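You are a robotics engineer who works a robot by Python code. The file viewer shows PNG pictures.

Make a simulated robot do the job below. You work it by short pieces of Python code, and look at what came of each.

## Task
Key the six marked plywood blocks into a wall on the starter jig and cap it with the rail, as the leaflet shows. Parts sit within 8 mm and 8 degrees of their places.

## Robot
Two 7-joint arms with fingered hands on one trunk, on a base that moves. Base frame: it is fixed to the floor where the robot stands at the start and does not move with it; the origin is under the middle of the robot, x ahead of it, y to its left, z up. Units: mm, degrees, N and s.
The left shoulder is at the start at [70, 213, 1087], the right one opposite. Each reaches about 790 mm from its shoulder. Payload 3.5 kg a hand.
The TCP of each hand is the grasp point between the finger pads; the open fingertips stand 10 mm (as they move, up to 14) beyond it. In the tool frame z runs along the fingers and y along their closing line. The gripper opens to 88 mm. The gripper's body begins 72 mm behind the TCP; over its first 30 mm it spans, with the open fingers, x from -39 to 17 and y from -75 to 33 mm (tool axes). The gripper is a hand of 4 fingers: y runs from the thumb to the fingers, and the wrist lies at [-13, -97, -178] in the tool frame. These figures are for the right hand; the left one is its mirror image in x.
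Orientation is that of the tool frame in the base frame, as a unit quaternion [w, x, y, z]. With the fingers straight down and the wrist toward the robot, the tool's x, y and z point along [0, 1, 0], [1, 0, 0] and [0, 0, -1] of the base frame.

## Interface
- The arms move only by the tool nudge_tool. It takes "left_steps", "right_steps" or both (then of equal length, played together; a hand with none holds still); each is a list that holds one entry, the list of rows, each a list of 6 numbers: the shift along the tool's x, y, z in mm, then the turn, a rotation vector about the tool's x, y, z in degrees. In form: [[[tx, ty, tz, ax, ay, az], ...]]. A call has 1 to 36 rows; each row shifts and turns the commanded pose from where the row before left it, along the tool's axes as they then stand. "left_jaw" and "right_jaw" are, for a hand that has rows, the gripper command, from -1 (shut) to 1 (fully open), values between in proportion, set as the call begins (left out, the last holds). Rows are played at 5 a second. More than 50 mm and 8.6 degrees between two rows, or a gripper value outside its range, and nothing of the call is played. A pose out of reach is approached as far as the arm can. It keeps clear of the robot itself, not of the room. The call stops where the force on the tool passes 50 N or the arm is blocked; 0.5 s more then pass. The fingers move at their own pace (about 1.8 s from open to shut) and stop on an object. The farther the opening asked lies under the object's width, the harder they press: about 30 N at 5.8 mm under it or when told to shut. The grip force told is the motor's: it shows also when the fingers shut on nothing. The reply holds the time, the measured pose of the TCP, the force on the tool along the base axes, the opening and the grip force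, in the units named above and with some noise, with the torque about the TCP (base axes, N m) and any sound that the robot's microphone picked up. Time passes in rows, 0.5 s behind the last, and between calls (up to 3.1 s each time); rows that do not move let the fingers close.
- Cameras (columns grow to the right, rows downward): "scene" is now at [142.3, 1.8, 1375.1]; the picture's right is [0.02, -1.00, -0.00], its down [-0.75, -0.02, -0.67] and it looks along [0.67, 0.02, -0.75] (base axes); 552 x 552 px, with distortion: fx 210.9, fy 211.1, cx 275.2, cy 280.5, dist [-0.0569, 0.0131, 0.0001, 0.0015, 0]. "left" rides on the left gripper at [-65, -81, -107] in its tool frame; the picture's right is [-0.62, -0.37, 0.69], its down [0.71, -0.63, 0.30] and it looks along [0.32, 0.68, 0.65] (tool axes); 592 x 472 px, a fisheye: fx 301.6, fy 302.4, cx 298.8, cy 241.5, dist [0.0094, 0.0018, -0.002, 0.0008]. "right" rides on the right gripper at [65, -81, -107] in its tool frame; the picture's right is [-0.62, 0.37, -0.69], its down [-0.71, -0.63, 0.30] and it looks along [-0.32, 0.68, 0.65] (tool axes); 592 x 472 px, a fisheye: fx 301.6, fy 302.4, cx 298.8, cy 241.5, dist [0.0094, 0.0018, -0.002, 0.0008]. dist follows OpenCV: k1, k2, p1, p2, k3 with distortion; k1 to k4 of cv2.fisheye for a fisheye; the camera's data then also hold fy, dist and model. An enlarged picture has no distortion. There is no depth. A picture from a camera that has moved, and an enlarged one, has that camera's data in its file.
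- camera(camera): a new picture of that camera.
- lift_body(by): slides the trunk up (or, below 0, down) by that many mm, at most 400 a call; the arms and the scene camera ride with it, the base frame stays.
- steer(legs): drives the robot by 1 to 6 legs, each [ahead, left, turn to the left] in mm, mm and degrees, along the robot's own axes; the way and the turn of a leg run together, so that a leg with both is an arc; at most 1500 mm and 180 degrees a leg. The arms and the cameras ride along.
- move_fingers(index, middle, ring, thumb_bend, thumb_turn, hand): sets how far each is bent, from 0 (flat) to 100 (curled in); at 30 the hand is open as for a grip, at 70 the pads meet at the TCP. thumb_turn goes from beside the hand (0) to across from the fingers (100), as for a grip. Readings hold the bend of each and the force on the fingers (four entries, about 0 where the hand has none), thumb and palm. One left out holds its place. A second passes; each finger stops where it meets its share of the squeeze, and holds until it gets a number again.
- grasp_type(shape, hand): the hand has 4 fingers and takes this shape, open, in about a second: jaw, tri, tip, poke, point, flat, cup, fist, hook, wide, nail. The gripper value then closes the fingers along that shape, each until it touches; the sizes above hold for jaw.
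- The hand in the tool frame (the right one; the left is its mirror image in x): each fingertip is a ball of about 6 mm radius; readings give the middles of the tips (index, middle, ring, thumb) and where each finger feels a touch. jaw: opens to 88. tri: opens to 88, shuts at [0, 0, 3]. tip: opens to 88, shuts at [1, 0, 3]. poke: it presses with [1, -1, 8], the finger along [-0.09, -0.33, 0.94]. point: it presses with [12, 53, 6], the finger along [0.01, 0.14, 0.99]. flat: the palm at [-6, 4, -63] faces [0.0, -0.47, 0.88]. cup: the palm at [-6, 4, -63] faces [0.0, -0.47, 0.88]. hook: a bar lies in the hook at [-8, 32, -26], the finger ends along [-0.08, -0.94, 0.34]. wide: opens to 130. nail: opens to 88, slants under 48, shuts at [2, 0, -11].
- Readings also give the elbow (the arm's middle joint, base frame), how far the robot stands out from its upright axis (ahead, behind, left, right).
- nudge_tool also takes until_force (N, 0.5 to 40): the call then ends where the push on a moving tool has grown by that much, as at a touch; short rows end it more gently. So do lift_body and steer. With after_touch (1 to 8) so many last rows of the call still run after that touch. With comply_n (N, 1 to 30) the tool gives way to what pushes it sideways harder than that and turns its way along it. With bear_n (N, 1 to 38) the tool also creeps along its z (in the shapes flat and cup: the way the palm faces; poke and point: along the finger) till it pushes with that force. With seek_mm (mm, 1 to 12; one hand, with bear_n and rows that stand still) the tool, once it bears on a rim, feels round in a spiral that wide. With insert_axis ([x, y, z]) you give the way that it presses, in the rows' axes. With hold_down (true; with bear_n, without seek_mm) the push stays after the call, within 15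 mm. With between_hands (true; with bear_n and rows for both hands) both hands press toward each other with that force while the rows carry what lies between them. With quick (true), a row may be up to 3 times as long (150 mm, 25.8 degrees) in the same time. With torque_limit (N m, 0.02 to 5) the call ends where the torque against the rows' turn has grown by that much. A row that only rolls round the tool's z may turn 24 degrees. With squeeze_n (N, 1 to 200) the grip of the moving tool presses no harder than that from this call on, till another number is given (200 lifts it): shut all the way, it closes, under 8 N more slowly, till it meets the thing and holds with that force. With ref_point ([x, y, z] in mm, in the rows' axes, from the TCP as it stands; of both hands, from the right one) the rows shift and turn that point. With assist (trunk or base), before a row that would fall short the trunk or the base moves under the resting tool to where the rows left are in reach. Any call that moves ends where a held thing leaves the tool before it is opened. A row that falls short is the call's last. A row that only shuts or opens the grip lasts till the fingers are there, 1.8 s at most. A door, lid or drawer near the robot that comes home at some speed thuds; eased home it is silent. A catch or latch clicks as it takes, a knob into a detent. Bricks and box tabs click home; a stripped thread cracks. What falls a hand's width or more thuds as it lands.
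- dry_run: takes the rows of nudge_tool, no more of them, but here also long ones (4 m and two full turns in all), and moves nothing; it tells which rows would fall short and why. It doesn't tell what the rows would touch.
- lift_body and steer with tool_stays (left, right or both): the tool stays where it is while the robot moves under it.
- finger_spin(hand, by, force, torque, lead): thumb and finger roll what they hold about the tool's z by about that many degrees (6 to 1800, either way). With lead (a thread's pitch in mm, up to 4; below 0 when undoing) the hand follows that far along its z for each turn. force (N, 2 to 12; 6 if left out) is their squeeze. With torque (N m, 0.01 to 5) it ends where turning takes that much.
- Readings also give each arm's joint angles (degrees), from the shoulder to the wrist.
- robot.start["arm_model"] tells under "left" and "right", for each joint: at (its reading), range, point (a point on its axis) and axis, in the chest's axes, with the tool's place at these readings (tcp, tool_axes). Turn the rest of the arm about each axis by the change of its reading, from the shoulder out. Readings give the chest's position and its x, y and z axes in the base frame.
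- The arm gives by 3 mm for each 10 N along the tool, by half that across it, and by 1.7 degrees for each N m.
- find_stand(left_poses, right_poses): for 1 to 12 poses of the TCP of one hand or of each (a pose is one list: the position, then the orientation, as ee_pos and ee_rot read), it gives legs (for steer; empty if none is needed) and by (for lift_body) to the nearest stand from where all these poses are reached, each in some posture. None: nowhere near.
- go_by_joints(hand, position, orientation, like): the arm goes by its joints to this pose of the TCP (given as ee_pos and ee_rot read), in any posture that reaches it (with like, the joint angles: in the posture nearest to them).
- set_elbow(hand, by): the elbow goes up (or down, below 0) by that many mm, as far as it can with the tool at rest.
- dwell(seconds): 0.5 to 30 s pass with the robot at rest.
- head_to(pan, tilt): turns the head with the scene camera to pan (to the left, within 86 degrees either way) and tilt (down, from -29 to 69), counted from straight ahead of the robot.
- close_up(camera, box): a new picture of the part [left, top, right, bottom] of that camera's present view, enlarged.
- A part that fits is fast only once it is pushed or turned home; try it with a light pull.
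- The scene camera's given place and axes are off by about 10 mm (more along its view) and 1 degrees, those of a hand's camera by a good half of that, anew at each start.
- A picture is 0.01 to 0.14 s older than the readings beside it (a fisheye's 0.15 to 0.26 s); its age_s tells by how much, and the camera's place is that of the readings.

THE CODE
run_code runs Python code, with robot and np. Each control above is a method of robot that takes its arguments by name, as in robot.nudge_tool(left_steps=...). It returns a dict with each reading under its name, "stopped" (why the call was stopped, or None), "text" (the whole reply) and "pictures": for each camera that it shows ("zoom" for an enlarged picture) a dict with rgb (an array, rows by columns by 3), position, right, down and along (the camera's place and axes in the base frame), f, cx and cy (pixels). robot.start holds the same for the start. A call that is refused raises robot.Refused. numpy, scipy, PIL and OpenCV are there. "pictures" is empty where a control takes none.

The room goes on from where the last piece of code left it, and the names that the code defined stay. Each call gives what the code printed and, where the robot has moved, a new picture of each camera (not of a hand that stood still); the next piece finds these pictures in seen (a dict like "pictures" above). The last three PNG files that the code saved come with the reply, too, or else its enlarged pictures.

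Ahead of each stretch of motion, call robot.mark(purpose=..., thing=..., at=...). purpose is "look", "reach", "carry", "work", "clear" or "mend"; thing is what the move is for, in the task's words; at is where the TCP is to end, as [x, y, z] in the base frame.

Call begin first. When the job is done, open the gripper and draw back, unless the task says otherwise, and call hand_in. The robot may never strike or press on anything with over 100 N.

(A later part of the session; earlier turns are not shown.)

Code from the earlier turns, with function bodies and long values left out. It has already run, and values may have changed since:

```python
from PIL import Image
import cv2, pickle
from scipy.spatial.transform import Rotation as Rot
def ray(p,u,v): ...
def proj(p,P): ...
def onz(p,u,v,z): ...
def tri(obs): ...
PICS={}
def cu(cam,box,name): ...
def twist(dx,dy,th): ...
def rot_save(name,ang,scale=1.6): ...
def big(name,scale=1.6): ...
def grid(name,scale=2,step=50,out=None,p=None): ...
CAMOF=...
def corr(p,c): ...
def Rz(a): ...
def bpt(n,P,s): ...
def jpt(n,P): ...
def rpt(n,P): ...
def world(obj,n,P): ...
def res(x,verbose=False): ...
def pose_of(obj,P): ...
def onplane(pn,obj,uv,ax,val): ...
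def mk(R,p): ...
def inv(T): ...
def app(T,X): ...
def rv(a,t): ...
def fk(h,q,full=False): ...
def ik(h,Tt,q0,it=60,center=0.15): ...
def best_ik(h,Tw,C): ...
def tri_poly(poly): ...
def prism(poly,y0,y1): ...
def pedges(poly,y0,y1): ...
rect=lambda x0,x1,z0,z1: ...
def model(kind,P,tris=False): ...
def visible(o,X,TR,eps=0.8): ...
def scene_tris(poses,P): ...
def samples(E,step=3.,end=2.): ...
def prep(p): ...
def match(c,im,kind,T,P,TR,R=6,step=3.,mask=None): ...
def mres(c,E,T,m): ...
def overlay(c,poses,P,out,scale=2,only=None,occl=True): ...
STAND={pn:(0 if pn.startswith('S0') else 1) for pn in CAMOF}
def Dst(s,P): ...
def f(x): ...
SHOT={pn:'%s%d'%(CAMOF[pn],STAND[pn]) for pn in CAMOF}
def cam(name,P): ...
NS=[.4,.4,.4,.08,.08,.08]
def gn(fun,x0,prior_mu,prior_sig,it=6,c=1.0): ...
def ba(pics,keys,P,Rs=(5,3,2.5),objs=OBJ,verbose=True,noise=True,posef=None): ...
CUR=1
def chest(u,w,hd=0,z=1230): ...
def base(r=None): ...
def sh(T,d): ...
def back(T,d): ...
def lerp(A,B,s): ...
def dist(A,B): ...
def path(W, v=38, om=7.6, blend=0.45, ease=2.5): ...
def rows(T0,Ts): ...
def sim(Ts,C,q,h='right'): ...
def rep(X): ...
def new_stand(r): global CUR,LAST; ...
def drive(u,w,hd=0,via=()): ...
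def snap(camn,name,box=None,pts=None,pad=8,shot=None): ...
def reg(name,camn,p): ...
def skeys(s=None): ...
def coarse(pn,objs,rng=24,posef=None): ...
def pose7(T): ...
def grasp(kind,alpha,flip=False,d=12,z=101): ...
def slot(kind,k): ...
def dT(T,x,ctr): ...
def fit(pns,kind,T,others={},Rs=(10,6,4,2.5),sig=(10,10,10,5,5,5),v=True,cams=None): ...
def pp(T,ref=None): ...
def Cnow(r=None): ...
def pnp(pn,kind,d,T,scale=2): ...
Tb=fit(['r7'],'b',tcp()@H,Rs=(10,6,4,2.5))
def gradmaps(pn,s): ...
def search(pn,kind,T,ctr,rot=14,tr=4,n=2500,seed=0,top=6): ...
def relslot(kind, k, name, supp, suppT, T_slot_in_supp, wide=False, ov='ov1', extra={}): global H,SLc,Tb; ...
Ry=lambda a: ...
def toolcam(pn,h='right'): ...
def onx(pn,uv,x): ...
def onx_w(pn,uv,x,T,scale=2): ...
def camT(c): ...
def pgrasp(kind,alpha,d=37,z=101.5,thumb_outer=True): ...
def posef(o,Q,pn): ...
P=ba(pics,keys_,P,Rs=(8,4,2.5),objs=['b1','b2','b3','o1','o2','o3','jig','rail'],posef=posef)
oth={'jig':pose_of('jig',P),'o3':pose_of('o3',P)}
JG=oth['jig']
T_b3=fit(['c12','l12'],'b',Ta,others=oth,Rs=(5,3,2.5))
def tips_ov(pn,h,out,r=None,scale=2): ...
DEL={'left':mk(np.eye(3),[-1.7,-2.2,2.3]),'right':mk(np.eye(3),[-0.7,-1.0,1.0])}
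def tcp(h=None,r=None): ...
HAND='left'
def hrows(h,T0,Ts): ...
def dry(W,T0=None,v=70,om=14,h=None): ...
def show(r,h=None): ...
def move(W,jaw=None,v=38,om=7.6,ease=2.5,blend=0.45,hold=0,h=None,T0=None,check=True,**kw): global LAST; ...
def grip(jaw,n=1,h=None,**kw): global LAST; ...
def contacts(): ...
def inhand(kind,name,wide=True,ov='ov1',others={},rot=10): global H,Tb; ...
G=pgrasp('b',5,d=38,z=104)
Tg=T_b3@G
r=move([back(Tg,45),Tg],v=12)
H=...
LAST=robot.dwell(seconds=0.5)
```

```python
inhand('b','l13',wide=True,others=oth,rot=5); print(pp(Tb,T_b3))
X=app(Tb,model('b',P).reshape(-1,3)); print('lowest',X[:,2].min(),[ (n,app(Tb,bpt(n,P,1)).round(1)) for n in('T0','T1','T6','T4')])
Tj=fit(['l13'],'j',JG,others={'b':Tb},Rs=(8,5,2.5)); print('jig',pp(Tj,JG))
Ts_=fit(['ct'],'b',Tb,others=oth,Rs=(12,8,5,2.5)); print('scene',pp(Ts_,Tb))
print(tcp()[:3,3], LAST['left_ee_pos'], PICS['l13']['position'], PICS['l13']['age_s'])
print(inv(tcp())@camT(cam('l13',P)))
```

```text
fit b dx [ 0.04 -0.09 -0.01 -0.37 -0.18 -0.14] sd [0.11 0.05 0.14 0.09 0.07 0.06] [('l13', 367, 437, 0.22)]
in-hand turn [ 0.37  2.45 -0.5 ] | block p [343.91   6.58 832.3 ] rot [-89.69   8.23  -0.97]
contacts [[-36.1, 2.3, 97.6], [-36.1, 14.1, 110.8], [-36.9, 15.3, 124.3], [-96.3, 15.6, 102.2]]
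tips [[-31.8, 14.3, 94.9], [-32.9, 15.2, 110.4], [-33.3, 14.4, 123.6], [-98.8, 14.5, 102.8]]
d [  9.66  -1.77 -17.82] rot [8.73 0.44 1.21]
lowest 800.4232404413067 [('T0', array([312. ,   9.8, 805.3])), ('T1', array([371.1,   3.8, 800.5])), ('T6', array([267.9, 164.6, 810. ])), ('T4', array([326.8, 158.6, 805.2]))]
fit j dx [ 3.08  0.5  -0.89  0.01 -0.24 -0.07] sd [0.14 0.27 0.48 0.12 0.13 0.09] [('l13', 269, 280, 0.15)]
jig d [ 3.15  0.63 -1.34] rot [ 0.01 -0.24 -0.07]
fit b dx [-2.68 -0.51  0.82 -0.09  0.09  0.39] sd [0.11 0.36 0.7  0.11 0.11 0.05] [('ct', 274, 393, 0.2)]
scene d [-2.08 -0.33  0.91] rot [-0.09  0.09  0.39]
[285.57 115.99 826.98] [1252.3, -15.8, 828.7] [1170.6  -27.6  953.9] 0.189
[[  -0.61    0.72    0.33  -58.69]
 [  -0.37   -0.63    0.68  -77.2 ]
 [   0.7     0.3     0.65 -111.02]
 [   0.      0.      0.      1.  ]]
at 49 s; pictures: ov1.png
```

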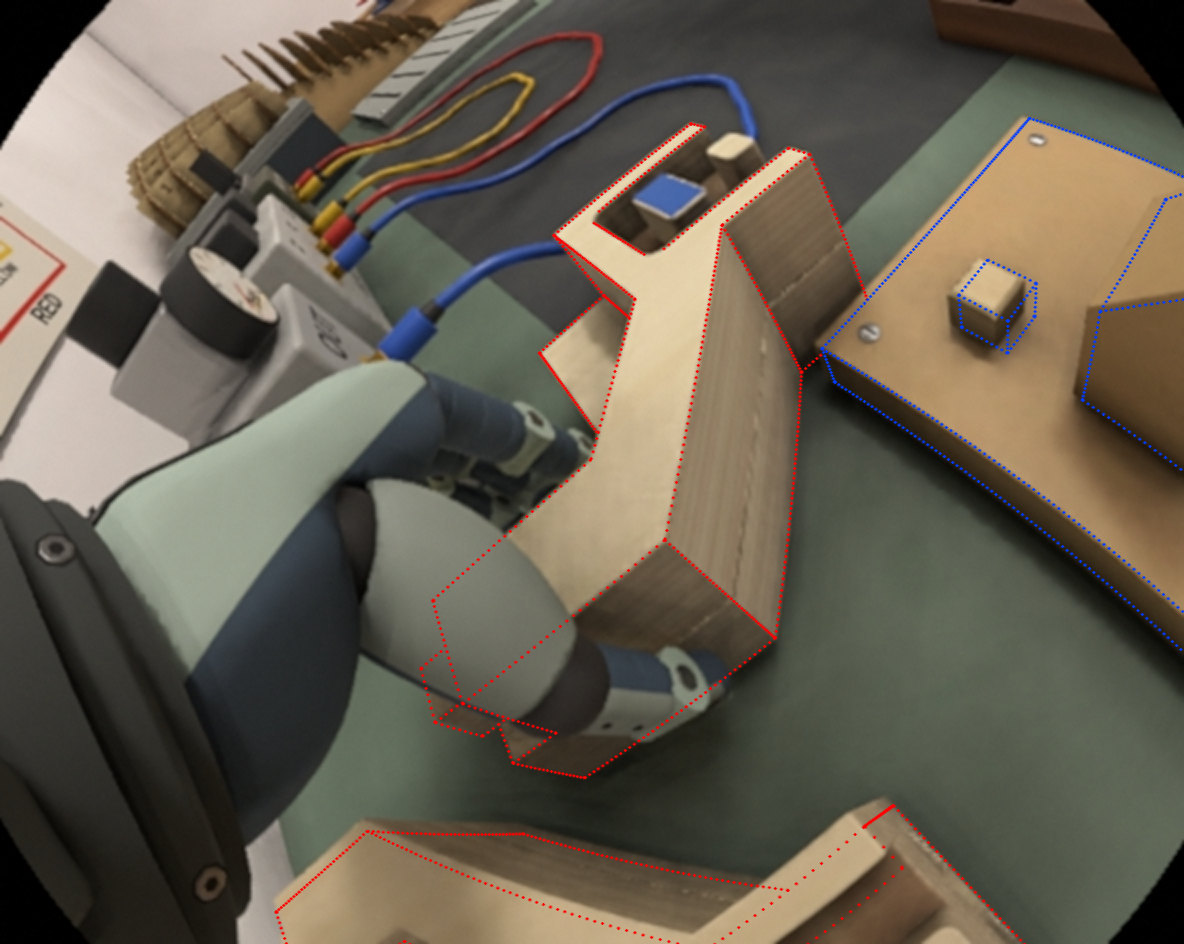

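```python
snap('left','lt2',[210,180,410,400]); tips_ov('lt2','left','ov1')
im=np.array(Image.open('ov1.png')); c=cam('lt2',P)
E=model('b',P); I,S=samples(E,1.5,0.2); X=app(Tb,E[I,0]*(1-S[:,None])+E[I,1]*S[:,None]); X=X[visible(c['position'],X,scene_tris({'b':Tb},P))]
for u,v in (proj(c,X)+.5)*2-.5: cv2.circle(im,(int(u),int(v)),1,(255,0,0),-1)
Image.fromarray(im).save('ov1.png')
snap('scene','ct2',[232,292,280,340]); overlay(cam('ct2',P),{'b':Ts_},P,'ov2',occl=False)
im=np.array(Image.open('ov2.png')); c=cam('ct2',P)
for X in LAST['left_fingertips']:
    u,v=(proj(c,app(tcp(),X))[0]+.5)*2; cv2.circle(im,(int(u),int(v)),4,(255,255,0),-1)
Image.fromarray(im).save('ov2.png')
print(app(inv(Ts_),app(tcp(),LAST['left_fingertips'])))
```

```text
[[-29.06  14.91  95.67]
 [-30.02  15.69 111.19]
 [-30.33  14.87 124.38]
 [-95.98  15.19 104.01]]
at 49 s; pictures: ov1.png, ov2.png
```

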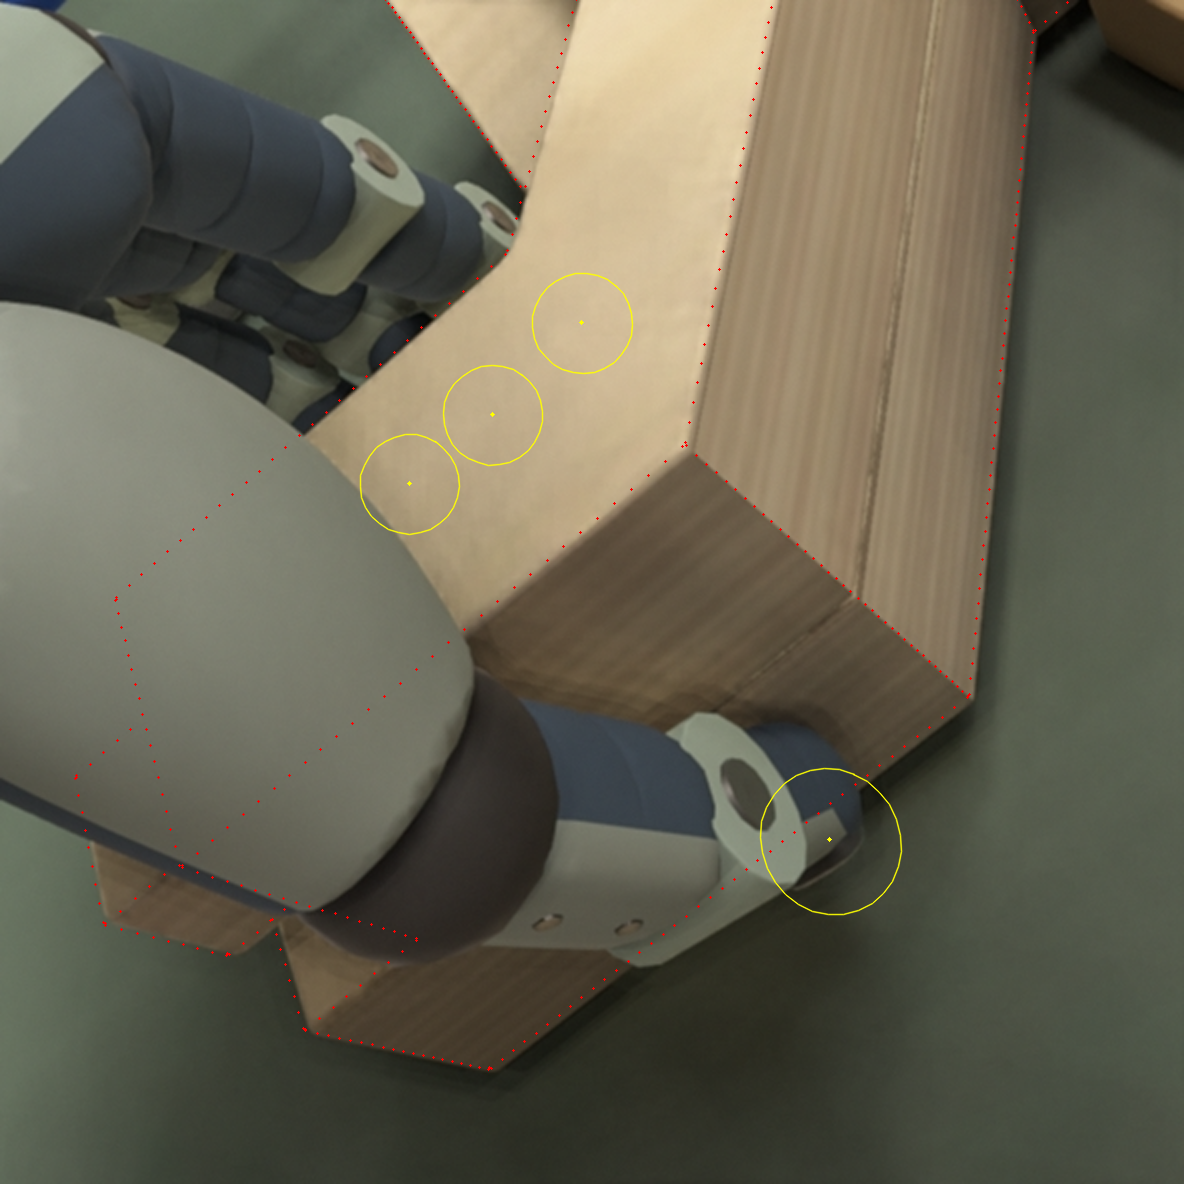

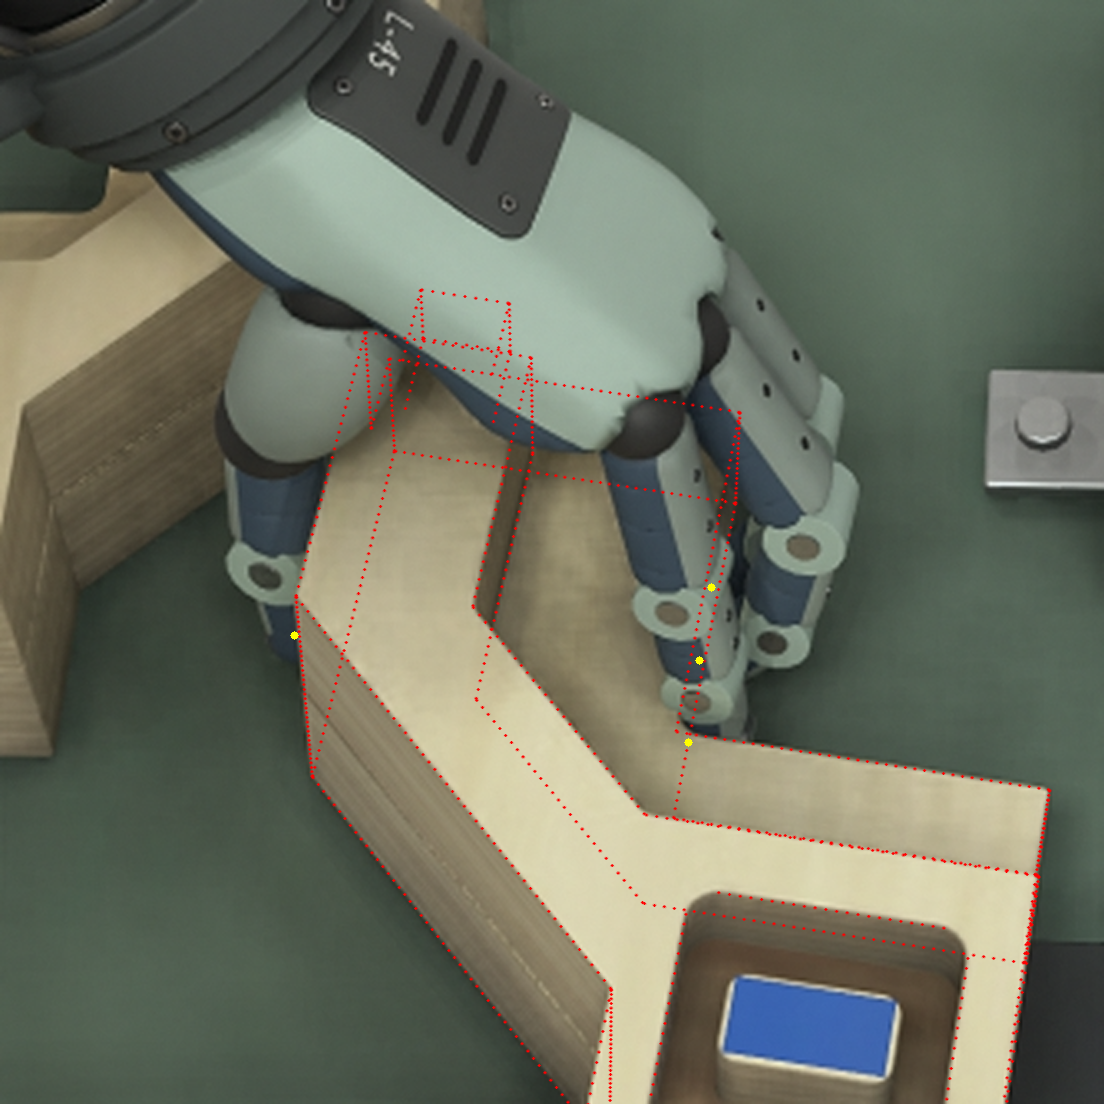

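```python
rr=robot.camera(camera='left'); print([k for k in rr.keys()][:12], rr['text'][:200])
rd=robot.dry_run(left_steps=[[[0.]*6]]); print(list(rd.keys()), rd['text'])
def nommount(h):
    s=robot.start; q=s[h+'_ee_rot']; Tt=mk(Rot.from_quat([q[1],q[2],q[3],q[0]]).as_matrix(),s[h+'_ee_pos']); return inv(Tt)@camT(corr(s['pictures'][h],np.zeros(6)))
NM={h:nommount(h) for h in('left','right')}; print(NM['left'],NM['right'])
for pn in ('l12','lt','l13','lt2'):
    Tt=Dst(STAND[pn],P)@camT(corr(PICS[pn],np.zeros(6)))@inv(NM['left']); print(pn,Tt[:3,3],PICS[pn]['age_s'])
print('LAST',(tcp()@inv(DEL['left']))[:3,3])
def tooltip(pn,h,tips):
    c=dict(PICS[pn]); M=NM[h]; c['position']=M[:3,3]; c['right'],c['down'],c['along']=M[:3,:3].T
    c=corr(c,np.array([P[h+str(i)] for i in range(6)])); return (proj(c,tips)+.5)*2-.5
print(tooltip('lt','left',[[-4.3, 46.0, 3.9], [9.2, 46.1, 3.1], [23.9, 45.6, -0.6], [-0.4, -46.6, 1.9]]))
print(tooltip('lt2','left',LAST['left_fingertips']))
print(tooltip('rt','right',LAST['right_fingertips']))
```

```text
['stopped', 'text', 'taken', 'pictures'] taken
['stopped', 'text', 'every row is in reach', 'left fingertips at the last pose, as now bent (base frame)', 'pictures'] every row is in reach
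left fingertips at the last pose, as now bent (base frame): [[1285.0, -32.0, 823.0], [1288.0, -17.0, 821.0], [1292.0, -4.0, 822.0], [1222.0, -6.0, 828.0]]
[[  -0.62    0.71    0.32  -66.6 ]
 [  -0.37   -0.63    0.69  -82.4 ]
 [   0.69    0.31    0.65 -106.27]
 [   0.      0.      0.      1.  ]] [[  -0.62   -0.71   -0.33   62.8 ]
 [   0.37   -0.63    0.68  -80.71]
 [  -0.69    0.3     0.65 -108.67]
 [   0.      0.      0.      1.  ]]
l12 [292.9  134.   901.46] 0.188
lt [292.9  134.   901.46] 0.188
l13 [291.07 119.17 830.75] 0.189
lt2 [291.07 119.17 830.75] 0.189
LAST [288.14 117.85 828.7 ]
[[475.11 215.13]
 [402.68 293.92]
 [310.62 373.33]
 [846.48 975.81]]
[[524.64 303.47]
 [436.34 394.87]
 [353.95 463.39]
 [748.25 807.42]]
[[563.52 193.06]
 [636.7  247.64]
 [719.32 313.3 ]
 [259.77 887.51]]
at 49 s; pictures: scene
```

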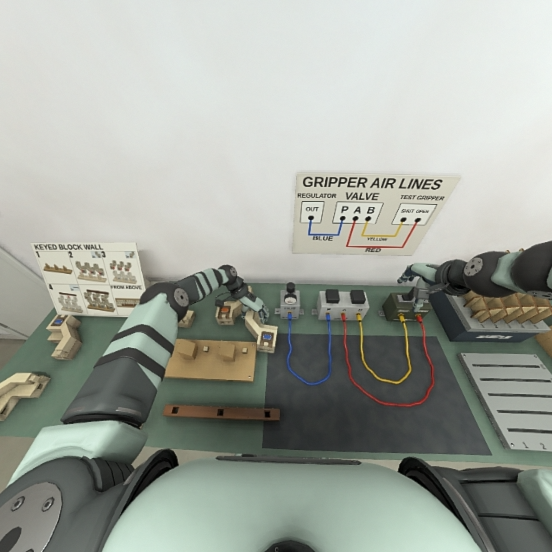

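```python
DEL={'left':np.eye(4),'right':np.eye(4)}
NOM={h:mk(NM[h][:3,:3],[-65 if h=='left' else 65,-81,-107]) for h in NM}
P['left0']-=1.7; P['left1']+=0.8
def rawtcp(h,r=None):
    r=r or LAST; q=r[h+'_ee_rot']; return mk(Rot.from_quat([q[1],q[2],q[3],q[0]]).as_matrix(),r[h+'_ee_pos'])
def reg(name,camn,p):
    p=dict(p)
    if camn!='scene':
        M=rawtcp(camn)@NOM[camn]; p['position']=M[:3,3].copy(); p['right'],p['down'],p['along']=M[:3,:3].T.copy()
    PICS[name]=p; CAMOF[name]=camn; STAND[name]=CUR; SHOT[name]='%s%d_%d'%(camn,CUR,int(LAST['clock']*10))
H=inv(tcp())@Tb
inhand('b','l13',wide=True,others=oth,rot=3)
Tj=fit(['l13'],'j',JG,others={'b':Tb},Rs=(8,5,2.5)); print('jig',pp(Tj,JG)); print('vs scene',pp(Tb,Ts_))
print('G now',inv(H))
```

```text
fit b dx [-0.48 -0.01  0.42 -0.17  0.07  0.07] sd [0.11 0.05 0.13 0.09 0.07 0.06] [('l13', 369, 437, 0.22)]
in-hand turn [-0.2  -0.09  0.09] | block p [342.95   8.51 831.42] rot [-89.8    8.1   -1.17]
contacts [[-32.9, -0.8, 97.9], [-32.9, 10.9, 111.1], [-33.8, 12.1, 124.5], [-93.1, 12.2, 102.5]]
tips [[-28.6, 11.2, 95.2], [-29.7, 12.0, 110.7], [-30.1, 11.2, 123.9], [-95.6, 11.1, 103.0]]
fit j dx [ 2.09  2.61 -2.48 -0.11 -0.43 -0.11] sd [0.14 0.27 0.48 0.11 0.13 0.09] [('l13', 268, 280, 0.16)]
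jig d [ 2.21  2.8  -3.3 ] rot [-0.11 -0.43 -0.11]
vs scene d [ 1.12  2.26 -1.79] rot [-0.03 -0.3  -0.42]
G now [[  0.04   1.     0.02 -65.38]
 [  0.23  -0.03   0.97   7.48]
 [  0.97  -0.04  -0.24 103.14]
 [  0.     0.     0.     1.  ]]
at 49 s; pictures: ov1.png
```

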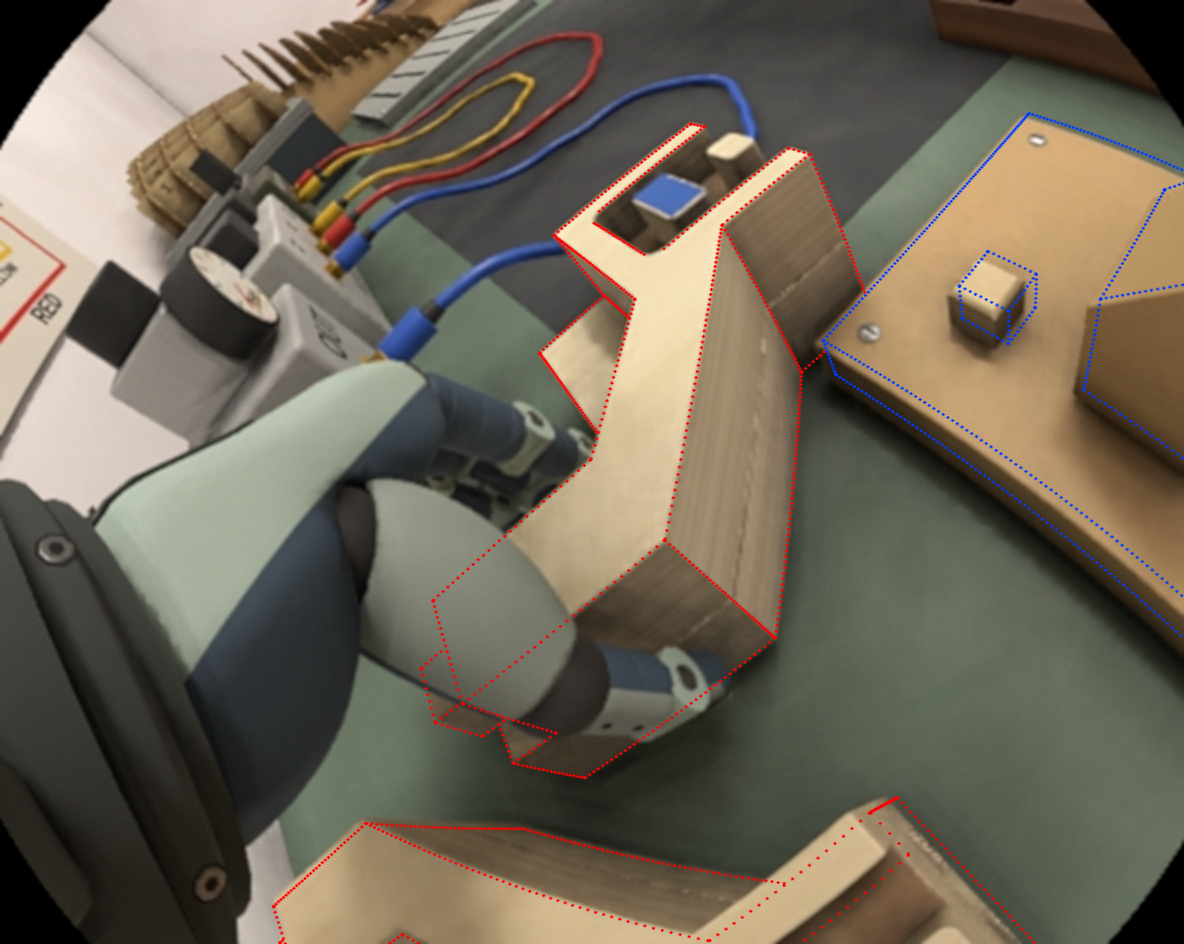

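```python
P['left2']-=4.2
inhand('b','l13',wide=False,others=oth,ov=None); Tj=fit(['l13'],'j',JG,others={'b':Tb},Rs=(8,5,2.5)); print('jig',pp(Tj,JG))
def tipup(Tb,ang,rise=0,shift=(0,0,0)):
    ax=Tb[:3,0].copy(); ax[2]=0; ax/=np.linalg.norm(ax); c=app(Tb,[0,P['L'],0]); R=Rot.from_rotvec(np.radians(ang)*ax).as_matrix()
    return mk(R,c-R@c+[0,0,rise]+np.array(shift,float))@Tb
B=base()[:2,3]; Gn=inv(H)
for dw in (560,600):
  for th,sw in ((40,0),(30,0),(40,40)):
    Tu=Gn.copy(); Tu[:3,3]=[B[0]-90,B[1]+dw,1010]
    W=[tipup(Tb,th/2,2,(0,sw/2,0))@Gn,tipup(Tb,th,5,(0,sw,0))@Gn,sh(lerp(tipup(Tb,th,5,(0,sw,0))@Gn,Tu,0.5),[0,0,20]),Tu]
    print(dw,th,sw,dry(W,v=40,om=8)[:200]); print(sim(path([tcp()]+W),Cnow(),np.array(LAST['left_joint angles']),'left'))
```

```text
fit b dx [-2.81 -0.27  3.13 -0.    0.   -0.01] sd [0.11 0.05 0.13 0.09 0.07 0.06] [('l13', 368, 435, 0.22)]
in-hand turn [ 0.   -0.    0.01] | block p [340.13   8.24 834.55] rot [-89.81   8.11  -1.17]
contacts [[-29.9, 2.1, 98.4], [-29.9, 13.8, 111.7], [-30.8, 15.0, 125.1], [-90.1, 15.1, 103.0]]
tips [[-25.6, 14.1, 95.8], [-26.7, 14.9, 111.3], [-27.1, 14.1, 124.5], [-92.6, 14.0, 103.6]]
fit j dx [-0.7   2.32  0.58 -0.1  -0.45 -0.11] sd [0.14 0.27 0.48 0.11 0.13 0.09] [('l13', 267, 280, 0.15)]
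jig d [-0.58  2.5  -0.29] rot [-0.1  -0.45 -0.11]
560 40 0 12 rows: every row is in reach
(array([ 110.96,   14.8 ,    5.31,  111.28,  -64.95,   37.45, -164.95]), array([0., 0., 7.]))
560 30 0 12 rows: every row is in reach
(array([ 110.99,   14.64,    5.14,  111.26,  -65.11,   37.52, -164.87]), array([0. , 0. , 7.1]))
560 40 40 12 rows: every row is in reach
(array([ 111.02,   14.39,    4.9 ,  111.23,  -65.34,   37.64, -164.74]), array([0. , 0. , 7.3]))
600 40 0 12 rows: every row is in reach
(array([ 111.06,   11.64,    4.75,  101.65,  -59.18,   35.56, -152.9 ]), array([ 0. ,  0. , 19.1]))
600 30 0 12 rows: every row is in reach
(array([ 111.08,   11.48,    4.58,  101.63,  -59.31,   35.65, -152.79]), array([ 0. ,  0. , 19.2]))
600 40 40 12 rows: every row is in reach
(array([ 111.1 ,   11.33,    4.41,  101.61,  -59.44,   35.74, -152.68]), array([ 0. ,  0. , 19.3]))
at 49 s; pictures: scene
```

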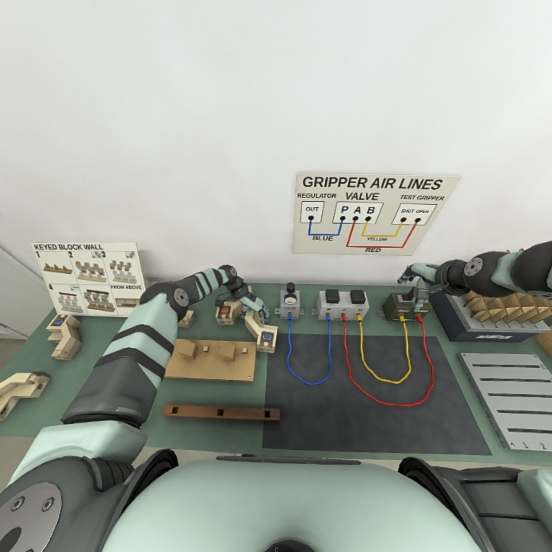

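```python
robot.mark(purpose='mend',thing='fallen blue block',at=rep((slot('b',2)@Gn)[:3,3]))
Tb0=Tb.copy()
W=[tipup(Tb0,a,z)@Gn for a,z in((15,1),(30,3),(48,14))]
r=move(W,v=14,om=4.5,hold=1)
inhand('b','l14',wide=True,others=oth,rot=5)
print([ (n,app(Tb,bpt(n,P,1)).round(1)) for n in('T0','T1')])
```

```text
t 52.7 stop: None | tcp [284.35  67.24 913.1 ] F [ 0.51  0.51 -3.8 ] Tq [0.09 0.03 0.02] w 49.2 gf 29.8 meanF 
  fingers [11.3, 13.1, 6.0, 0.0, 29.5, 0.0] tips [[-5.0, 35.5, 5.1], [8.9, 35.1, 4.1], [22.6, 34.3, -0.6], [0.4, -32.1, 3.7]] q [119.5, 18.5, 6.1, 116.2, -29.2, 12.0, -126.4] chest z 1228.0
   ['left_touch: [[-6.2, 33.5, -1.3], [9.4, 32.4, 3.5], [22.9, 31.6, 0.0], [-0.3, -28.1, 2.6]]']
  rows 14 err to goal [1.56 0.93 1.08] 0.65
fit b dx [ 0.08  0.06  0.01 -0.11  0.08 -0.13] sd [0.1  0.1  0.09 0.09 0.07 0.1 ] [('l14', 379, 474, 0.23)]
in-hand turn [ 0.24  3.81 -0.09] | block p [338.13  -6.44 833.91] rot [-38.16   4.12  -0.96]
contacts [[-28.2, 5.2, 96.8], [-28.5, 14.5, 110.3], [-28.7, 15.2, 124.2], [-89.4, 12.8, 103.7]]
tips [[-26.0, 11.6, 96.0], [-25.8, 14.8, 109.5], [-26.0, 14.4, 124.0], [-93.3, 14.1, 104.2]]
[('T0', array([308.2,  17.9, 817.5])), ('T1', array([367.6,  15.6, 813.9]))]
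at 53 s; pictures: scene, left, ov1.png
```

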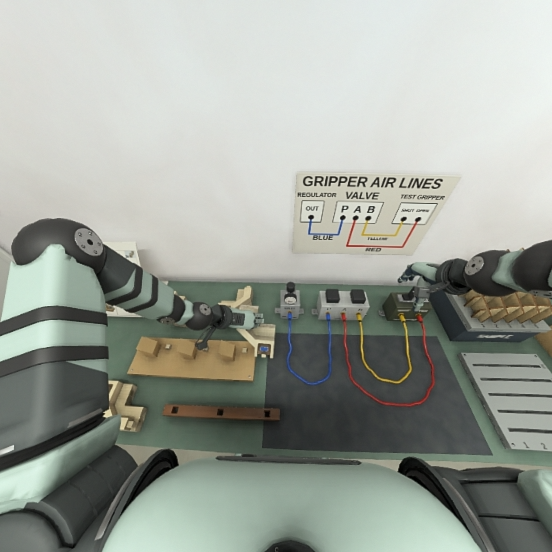

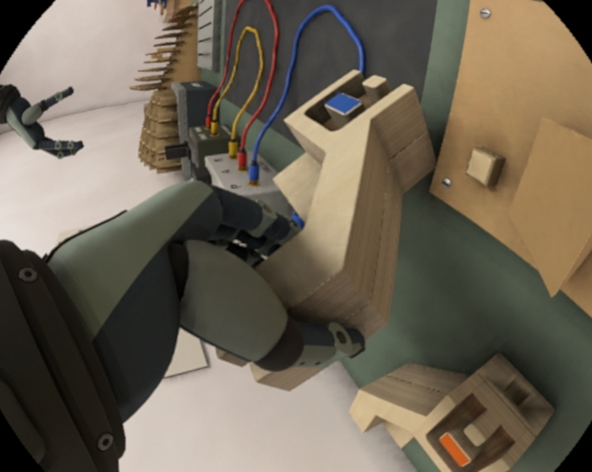

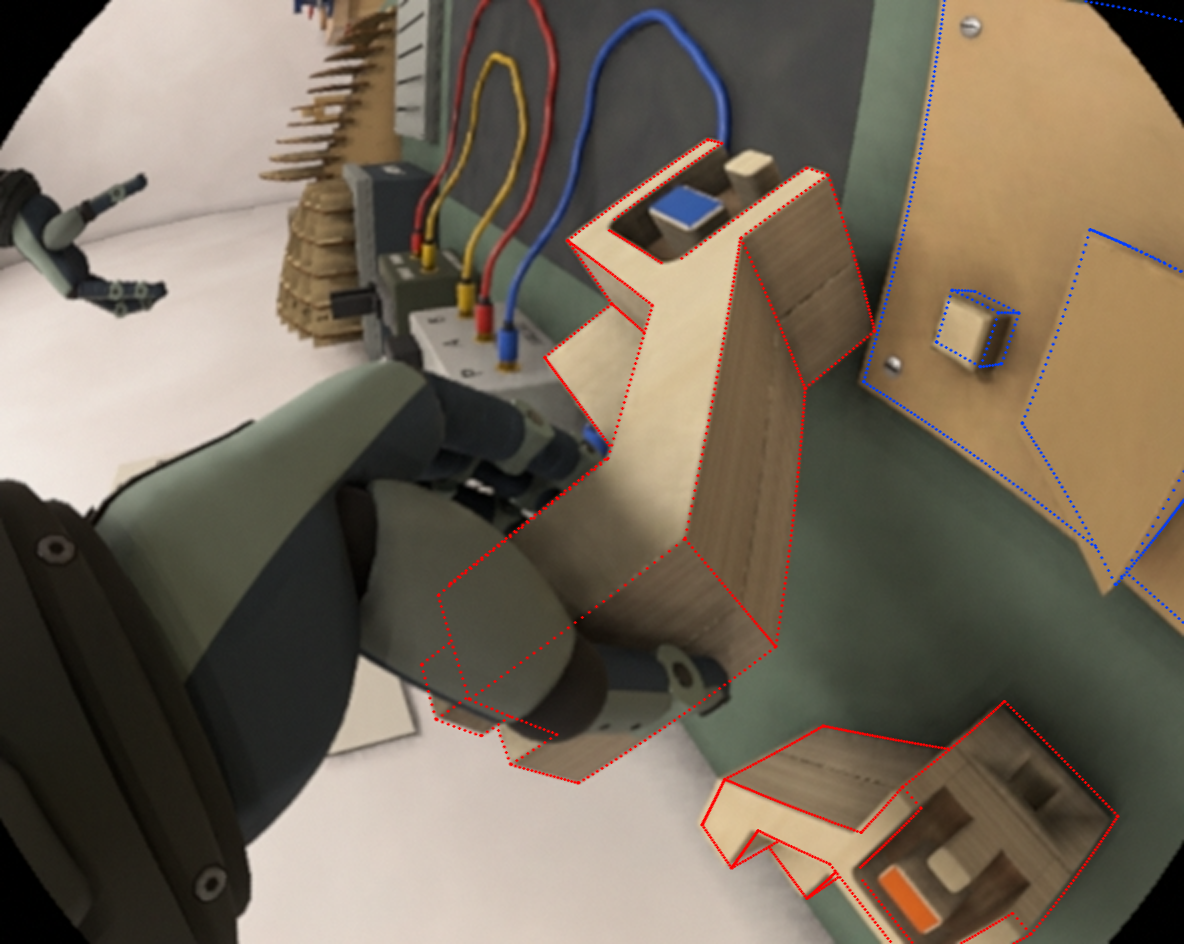

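```python
Gn=inv(H); Tu=Gn.copy(); Tu[:3,3]=[262,165,1020]; T0=tcp()
W=[sh(lerp(T0,Tu,0.15),[3,-5,35]),sh(lerp(T0,Tu,0.6),[0,0,20]),Tu]
r=move(W,v=18,om=5,hold=1)
inhand('b','l15',wide=True,others={},rot=5,ov=None)
if np.degrees(Rot.from_matrix(Tb[:3,:3]).magnitude())<10 and LAST['left_gripper_force']>20:
    robot.mark(purpose='carry',thing='first blue block',at=rep((slot('b',2)@inv(H))[:3,3]))
    r=drive(300,-640); inhand('b','l16',wide=True,others={},rot=5)
```

```text
t 55.5 stop: None | tcp [ 260.64  163.81 1021.9 ] F [-0.34 -0.88 -3.1 ] Tq [0.01 0.1  0.04] w 50.2 gf 30.0 meanF 
  fingers [11.6, 12.2, 5.5, 0.0, 28.7, 0.0] tips [[-5.0, 35.5, 5.1], [8.9, 35.1, 4.1], [22.6, 34.3, -0.6], [0.4, -32.1, 3.7]] q [117.1, 29.1, 7.0, 111.5, -53.1, 23.0, -161.0] chest z 1228.0
   ['left_touch: [[-6.3, 33.3, -2.1], [9.1, 32.2, 4.3], [22.9, 30.7, 0.6], [0.2, -28.2, 2.9]]']
  rows 13 err to goal [-1.36 -1.19  1.9 ] 0.32
fit b dx [ 0.03 -0.16 -0.08 -0.05  0.05 -0.47] sd [0.1  0.13 0.07 0.11 0.09 0.09] [('l15', 368, 448, 0.19)]
in-hand turn [ 0.12 -2.3   0.16] | block p [322.12 150.05 918.48] rot [-2.29 -0.04  0.11]
contacts [[-28.4, 4.9, 97.2], [-28.7, 15.1, 110.4], [-29.7, 15.2, 124.8], [-89.5, 13.6, 104.4]]
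tips [[-26.0, 12.1, 96.5], [-25.8, 14.8, 110.2], [-26.1, 13.8, 124.7], [-93.3, 14.5, 104.5]]
[[-229.4, 111.6, 0.0]] -> [ 294.79 -637.48] hd 1.2000636679712358
t 58.0 stop: None | tcp [ 143.76  -66.16 1021.3 ] F [ 0.84 -0.65 -3.2 ] Tq [-0.02  0.09 -0.02] w 50.2 gf 30.6 meanF 
  fingers [11.3, 12.2, 5.4, 0.0, 28.7, 0.0] tips [[-5.0, 35.5, 5.1], [8.9, 35.1, 4.1], [22.6, 34.3, -0.6], [0.4, -32.1, 3.7]] q [117.0, 29.1, 7.0, 111.4, -53.0, 23.0, -160.9] chest z 1228.3
   ['left_touch: [[-6.0, 33.1, -1.4], [9.5, 31.8, 3.9], [22.2, 31.4, 0.4], [0.0, -28.7, 2.8]]']
fit b dx [-0.37 -0.31  0.2  -0.14  0.19 -0.18] sd [0.1  0.12 0.07 0.11 0.09 0.08] [('l16', 377, 448, 0.26)]
in-hand turn [ 0.07 -0.23 -0.07] | block p [205.4  -80.12 917.86] rot [-2.63 -0.05  0.54]
contacts [[-28.7, 5.7, 97.4], [-29.2, 14.8, 111.0], [-29.1, 14.7, 124.2], [-90.0, 13.5, 104.4]]
tips [[-26.1, 12.1, 96.6], [-25.9, 14.7, 110.3], [-26.2, 13.7, 124.7], [-93.4, 14.6, 104.7]]
at 58 s; pictures: scene, right, left, ov1.png
```

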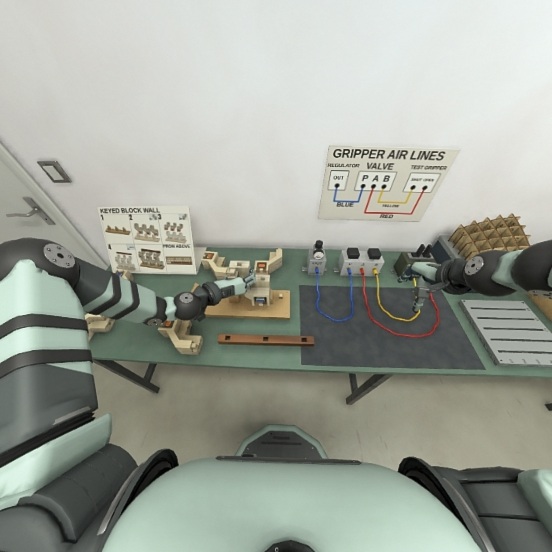

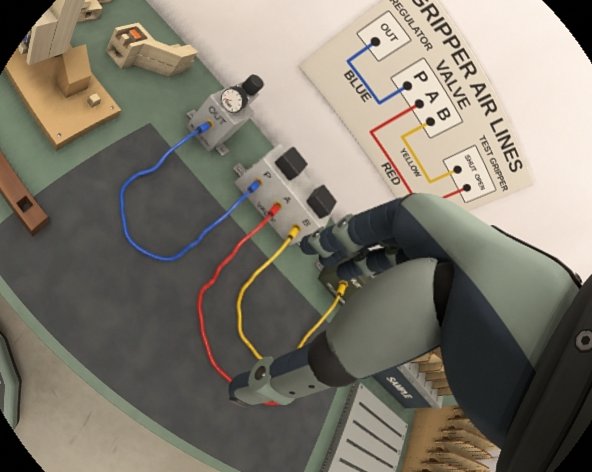

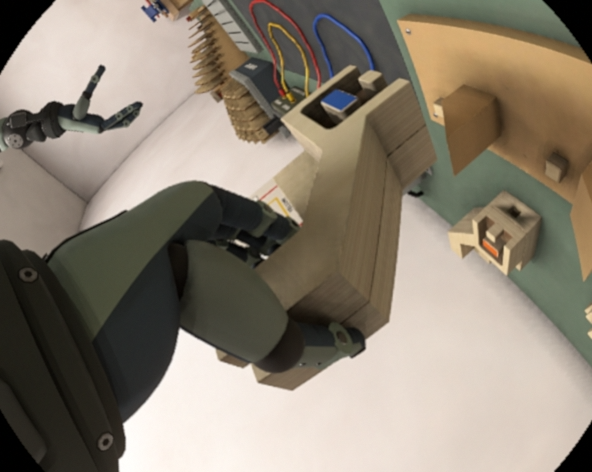

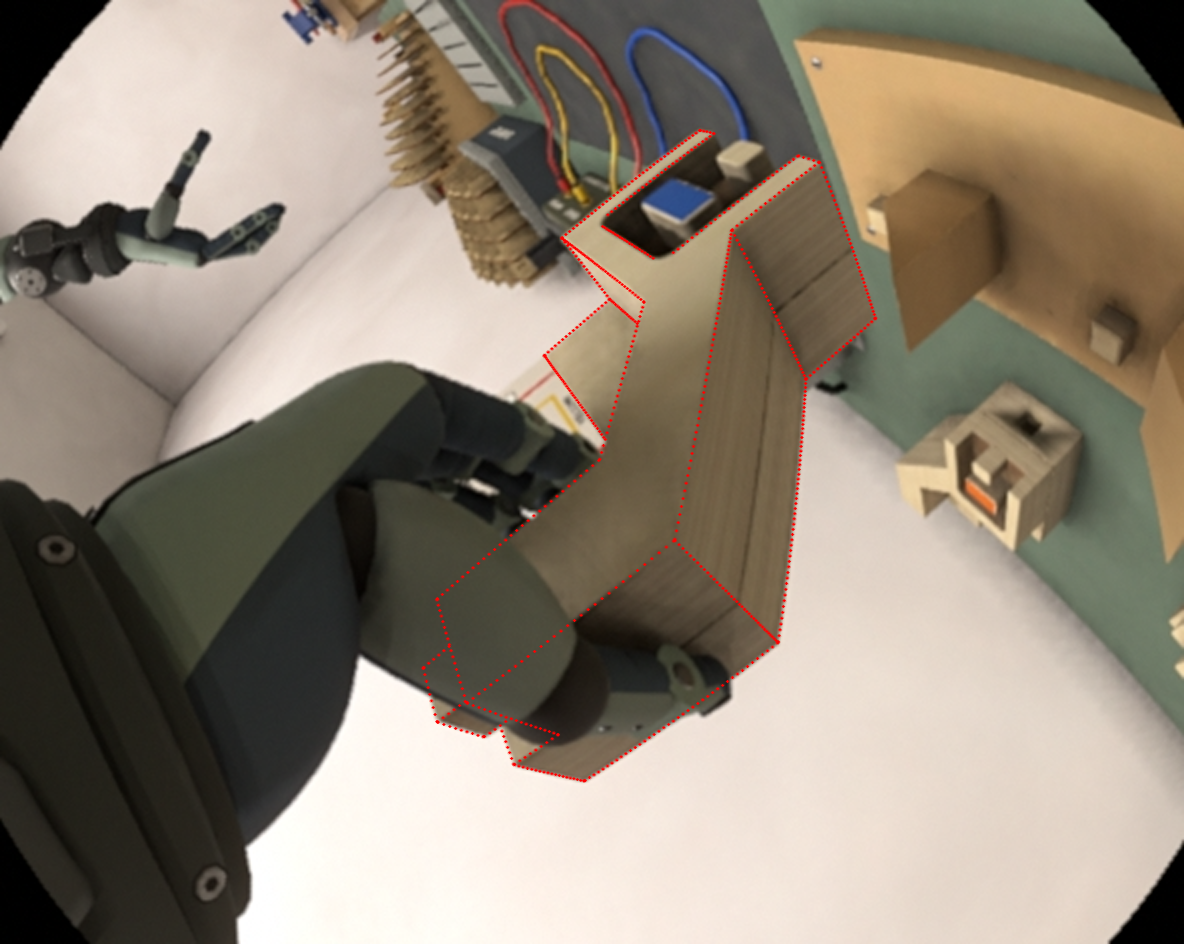

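```python
def localize(box,objs,hand=True,rng=24):
    snap('scene','cL%d'%CUR,box); coarse('cL%d'%CUR,objs,rng=rng); pics=['cL%d'%CUR]
    if hand: snap(HAND,'hL%d'%CUR); pics.append('hL%d'%CUR)
    Q=ba(pics,skeys(),P,Rs=(6,4,2.5),objs=objs); P.update(Q); print([round(float(P[k]),2) for k in skeys()], base()[:2,3])
NS[:]=[1.,1.,1.,.12,.12,.12]
localize([165,240,325,365],['jig','o3','rail','o1','o2'])
def relslot(kind,name,supp,suppT,S_in_supp,wide=False,ov='ov1',extra={},scene_box=None):
    global H,Tb,SLc
    snap(HAND,name); T=tcp()@H
    if wide: T=search(name,kind,T,tcp()[:3,3],rot=4,tr=2)
    Tb=fit([name],kind,T,others={supp:suppT,**extra},Rs=(8,5,3,2.5)); H1=H.copy(); H=inv(tcp())@Tb
    Ts=fit([name],supp[0],suppT,others={kind+'h':Tb,**extra},Rs=(10,6,3,2.5),sig=(3,3,3,.3,.3,.3))
    SLc=Ts@S_in_supp
    d=inv(SLc)@Tb; mo=app(d,[0,15,0])-[0,15,0]
    print('HAND: in-hand turn',np.degrees(Rot.from_matrix(H[:3,:3]@H1[:3,:3].T).as_rotvec()),'| mortise off',mo,'rot',np.degrees(Rot.from_matrix(d[:3,:3]).as_rotvec())); contacts()
    if ov: overlay(cam(name,P),{kind:Tb,supp:Ts},P,ov)
    if scene_box:
        snap('scene',name+'s',scene_box); ns=name+'s'
        Ts2=fit([ns],supp[0],suppT,others={kind+'h':Tb,**extra},Rs=(10,6,3,2.5),sig=(3,3,3,.2,.2,.2))
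        Tb2=fit([ns],kind,Ts2@inv(Ts)@Tb,others={supp:Ts2,**extra},Rs=(8,5,3,2.5),sig=(3,3,.3,.5,.5,1))
        d=inv(Ts2@S_in_supp)@Tb2; print('SCENE: mortise off',app(d,[0,15,0])-[0,15,0],'rot',np.degrees(Rot.from_matrix(d[:3,:3]).as_rotvec()))
        overlay(cam(ns,P),{kind:Tb2,supp:Ts2},P,'ov2')
SL_=slot('b',2); JG=pose_of('jig',P)
A=sh(SL_,[1.5,0,37])@inv(H); T0=tcp()
robot.mark(purpose='carry',thing='first blue block',at=rep((SL_@inv(H))[:3,3]))
r=move([sh(A,[0,0,55]),A],v=20,om=4,hold=1)
relslot('b','l17','jig',JG,inv(JG)@SL_,scene_box=[235,245,305,330])
```

```text
coarse 0.0 -2.0 0
cL5 ['jig 0.18(385)', 'o3 0.16(217)', 'rail 0.11(324)', 'o1 0.21(263)', 'o2 0.16(308)']
hL5 ['jig 0.13(187)', 'o3 0.25(157)']
[0.68, -7.28, -0.07] [ 294.17 -639.78]
t 60.2 stop: None | tcp [210.54  -6.7  957.1 ] F [-0.83 -0.46 -3.5 ] Tq [ 0.01  0.1  -0.03] w 50.3 gf 29.8 meanF 
  fingers [11.2, 12.4, 5.5, 0.1, 28.6, 0.0] tips [[-5.0, 35.5, 5.1], [8.9, 35.1, 4.1], [22.6, 34.3, -0.6], [0.4, -32.1, 3.7]] q [99.2, 15.7, 16.3, 87.1, -49.5, 27.8, -152.1] chest z 1227.3
   ['left_touch: [[-5.9, 33.4, -2.2], [8.6, 31.8, 3.9], [23.2, 30.9, -0.1], [0.5, -28.1, 2.8]]']
  rows 10 err to goal [ 0.21 -1.48 -1.16] 0.3
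fit b dx [-0.   -0.02 -0.11  0.19 -0.16 -0.06] sd [0.1  0.12 0.07 0.11 0.1  0.08] [('l17', 356, 434, 0.25)]
fit j dx [-1.73 -2.8   0.21 -0.21  0.3   0.01] sd [0.27 0.43 0.26 0.15 0.09 0.18] [('l17', 179, 203, 0.12)]
HAND: in-hand turn [-0.09  0.2  -0.14] | mortise off [ 3.16  1.67 36.36] rot [ 0.41 -0.24  0.13]
contacts [[-28.4, 5.0, 97.7], [-29.2, 14.7, 110.2], [-29.5, 14.6, 125.3], [-89.4, 13.7, 105.0]]
tips [[-26.1, 12.2, 96.6], [-25.8, 14.8, 110.3], [-26.1, 13.9, 124.8], [-93.4, 14.6, 104.9]]
fit j dx [-0.46 -1.66  0.15  0.08  0.02  0.07] sd [0.07 0.52 0.87 0.16 0.12 0.07] [('l17s', 355, 557, 0.15)]
fit b dx [ 0.35 -1.18 -0.14 -0.25  0.34  0.03] sd [0.05 0.24 0.28 0.13 0.06 0.15] [('l17s', 365, 524, 0.41)]
SCENE: mortise off [ 2.98  0.13 35.9 ] rot [0.16 0.1  0.16]
at 60 s; pictures: scene, left, ov1.png, ov2.png
```

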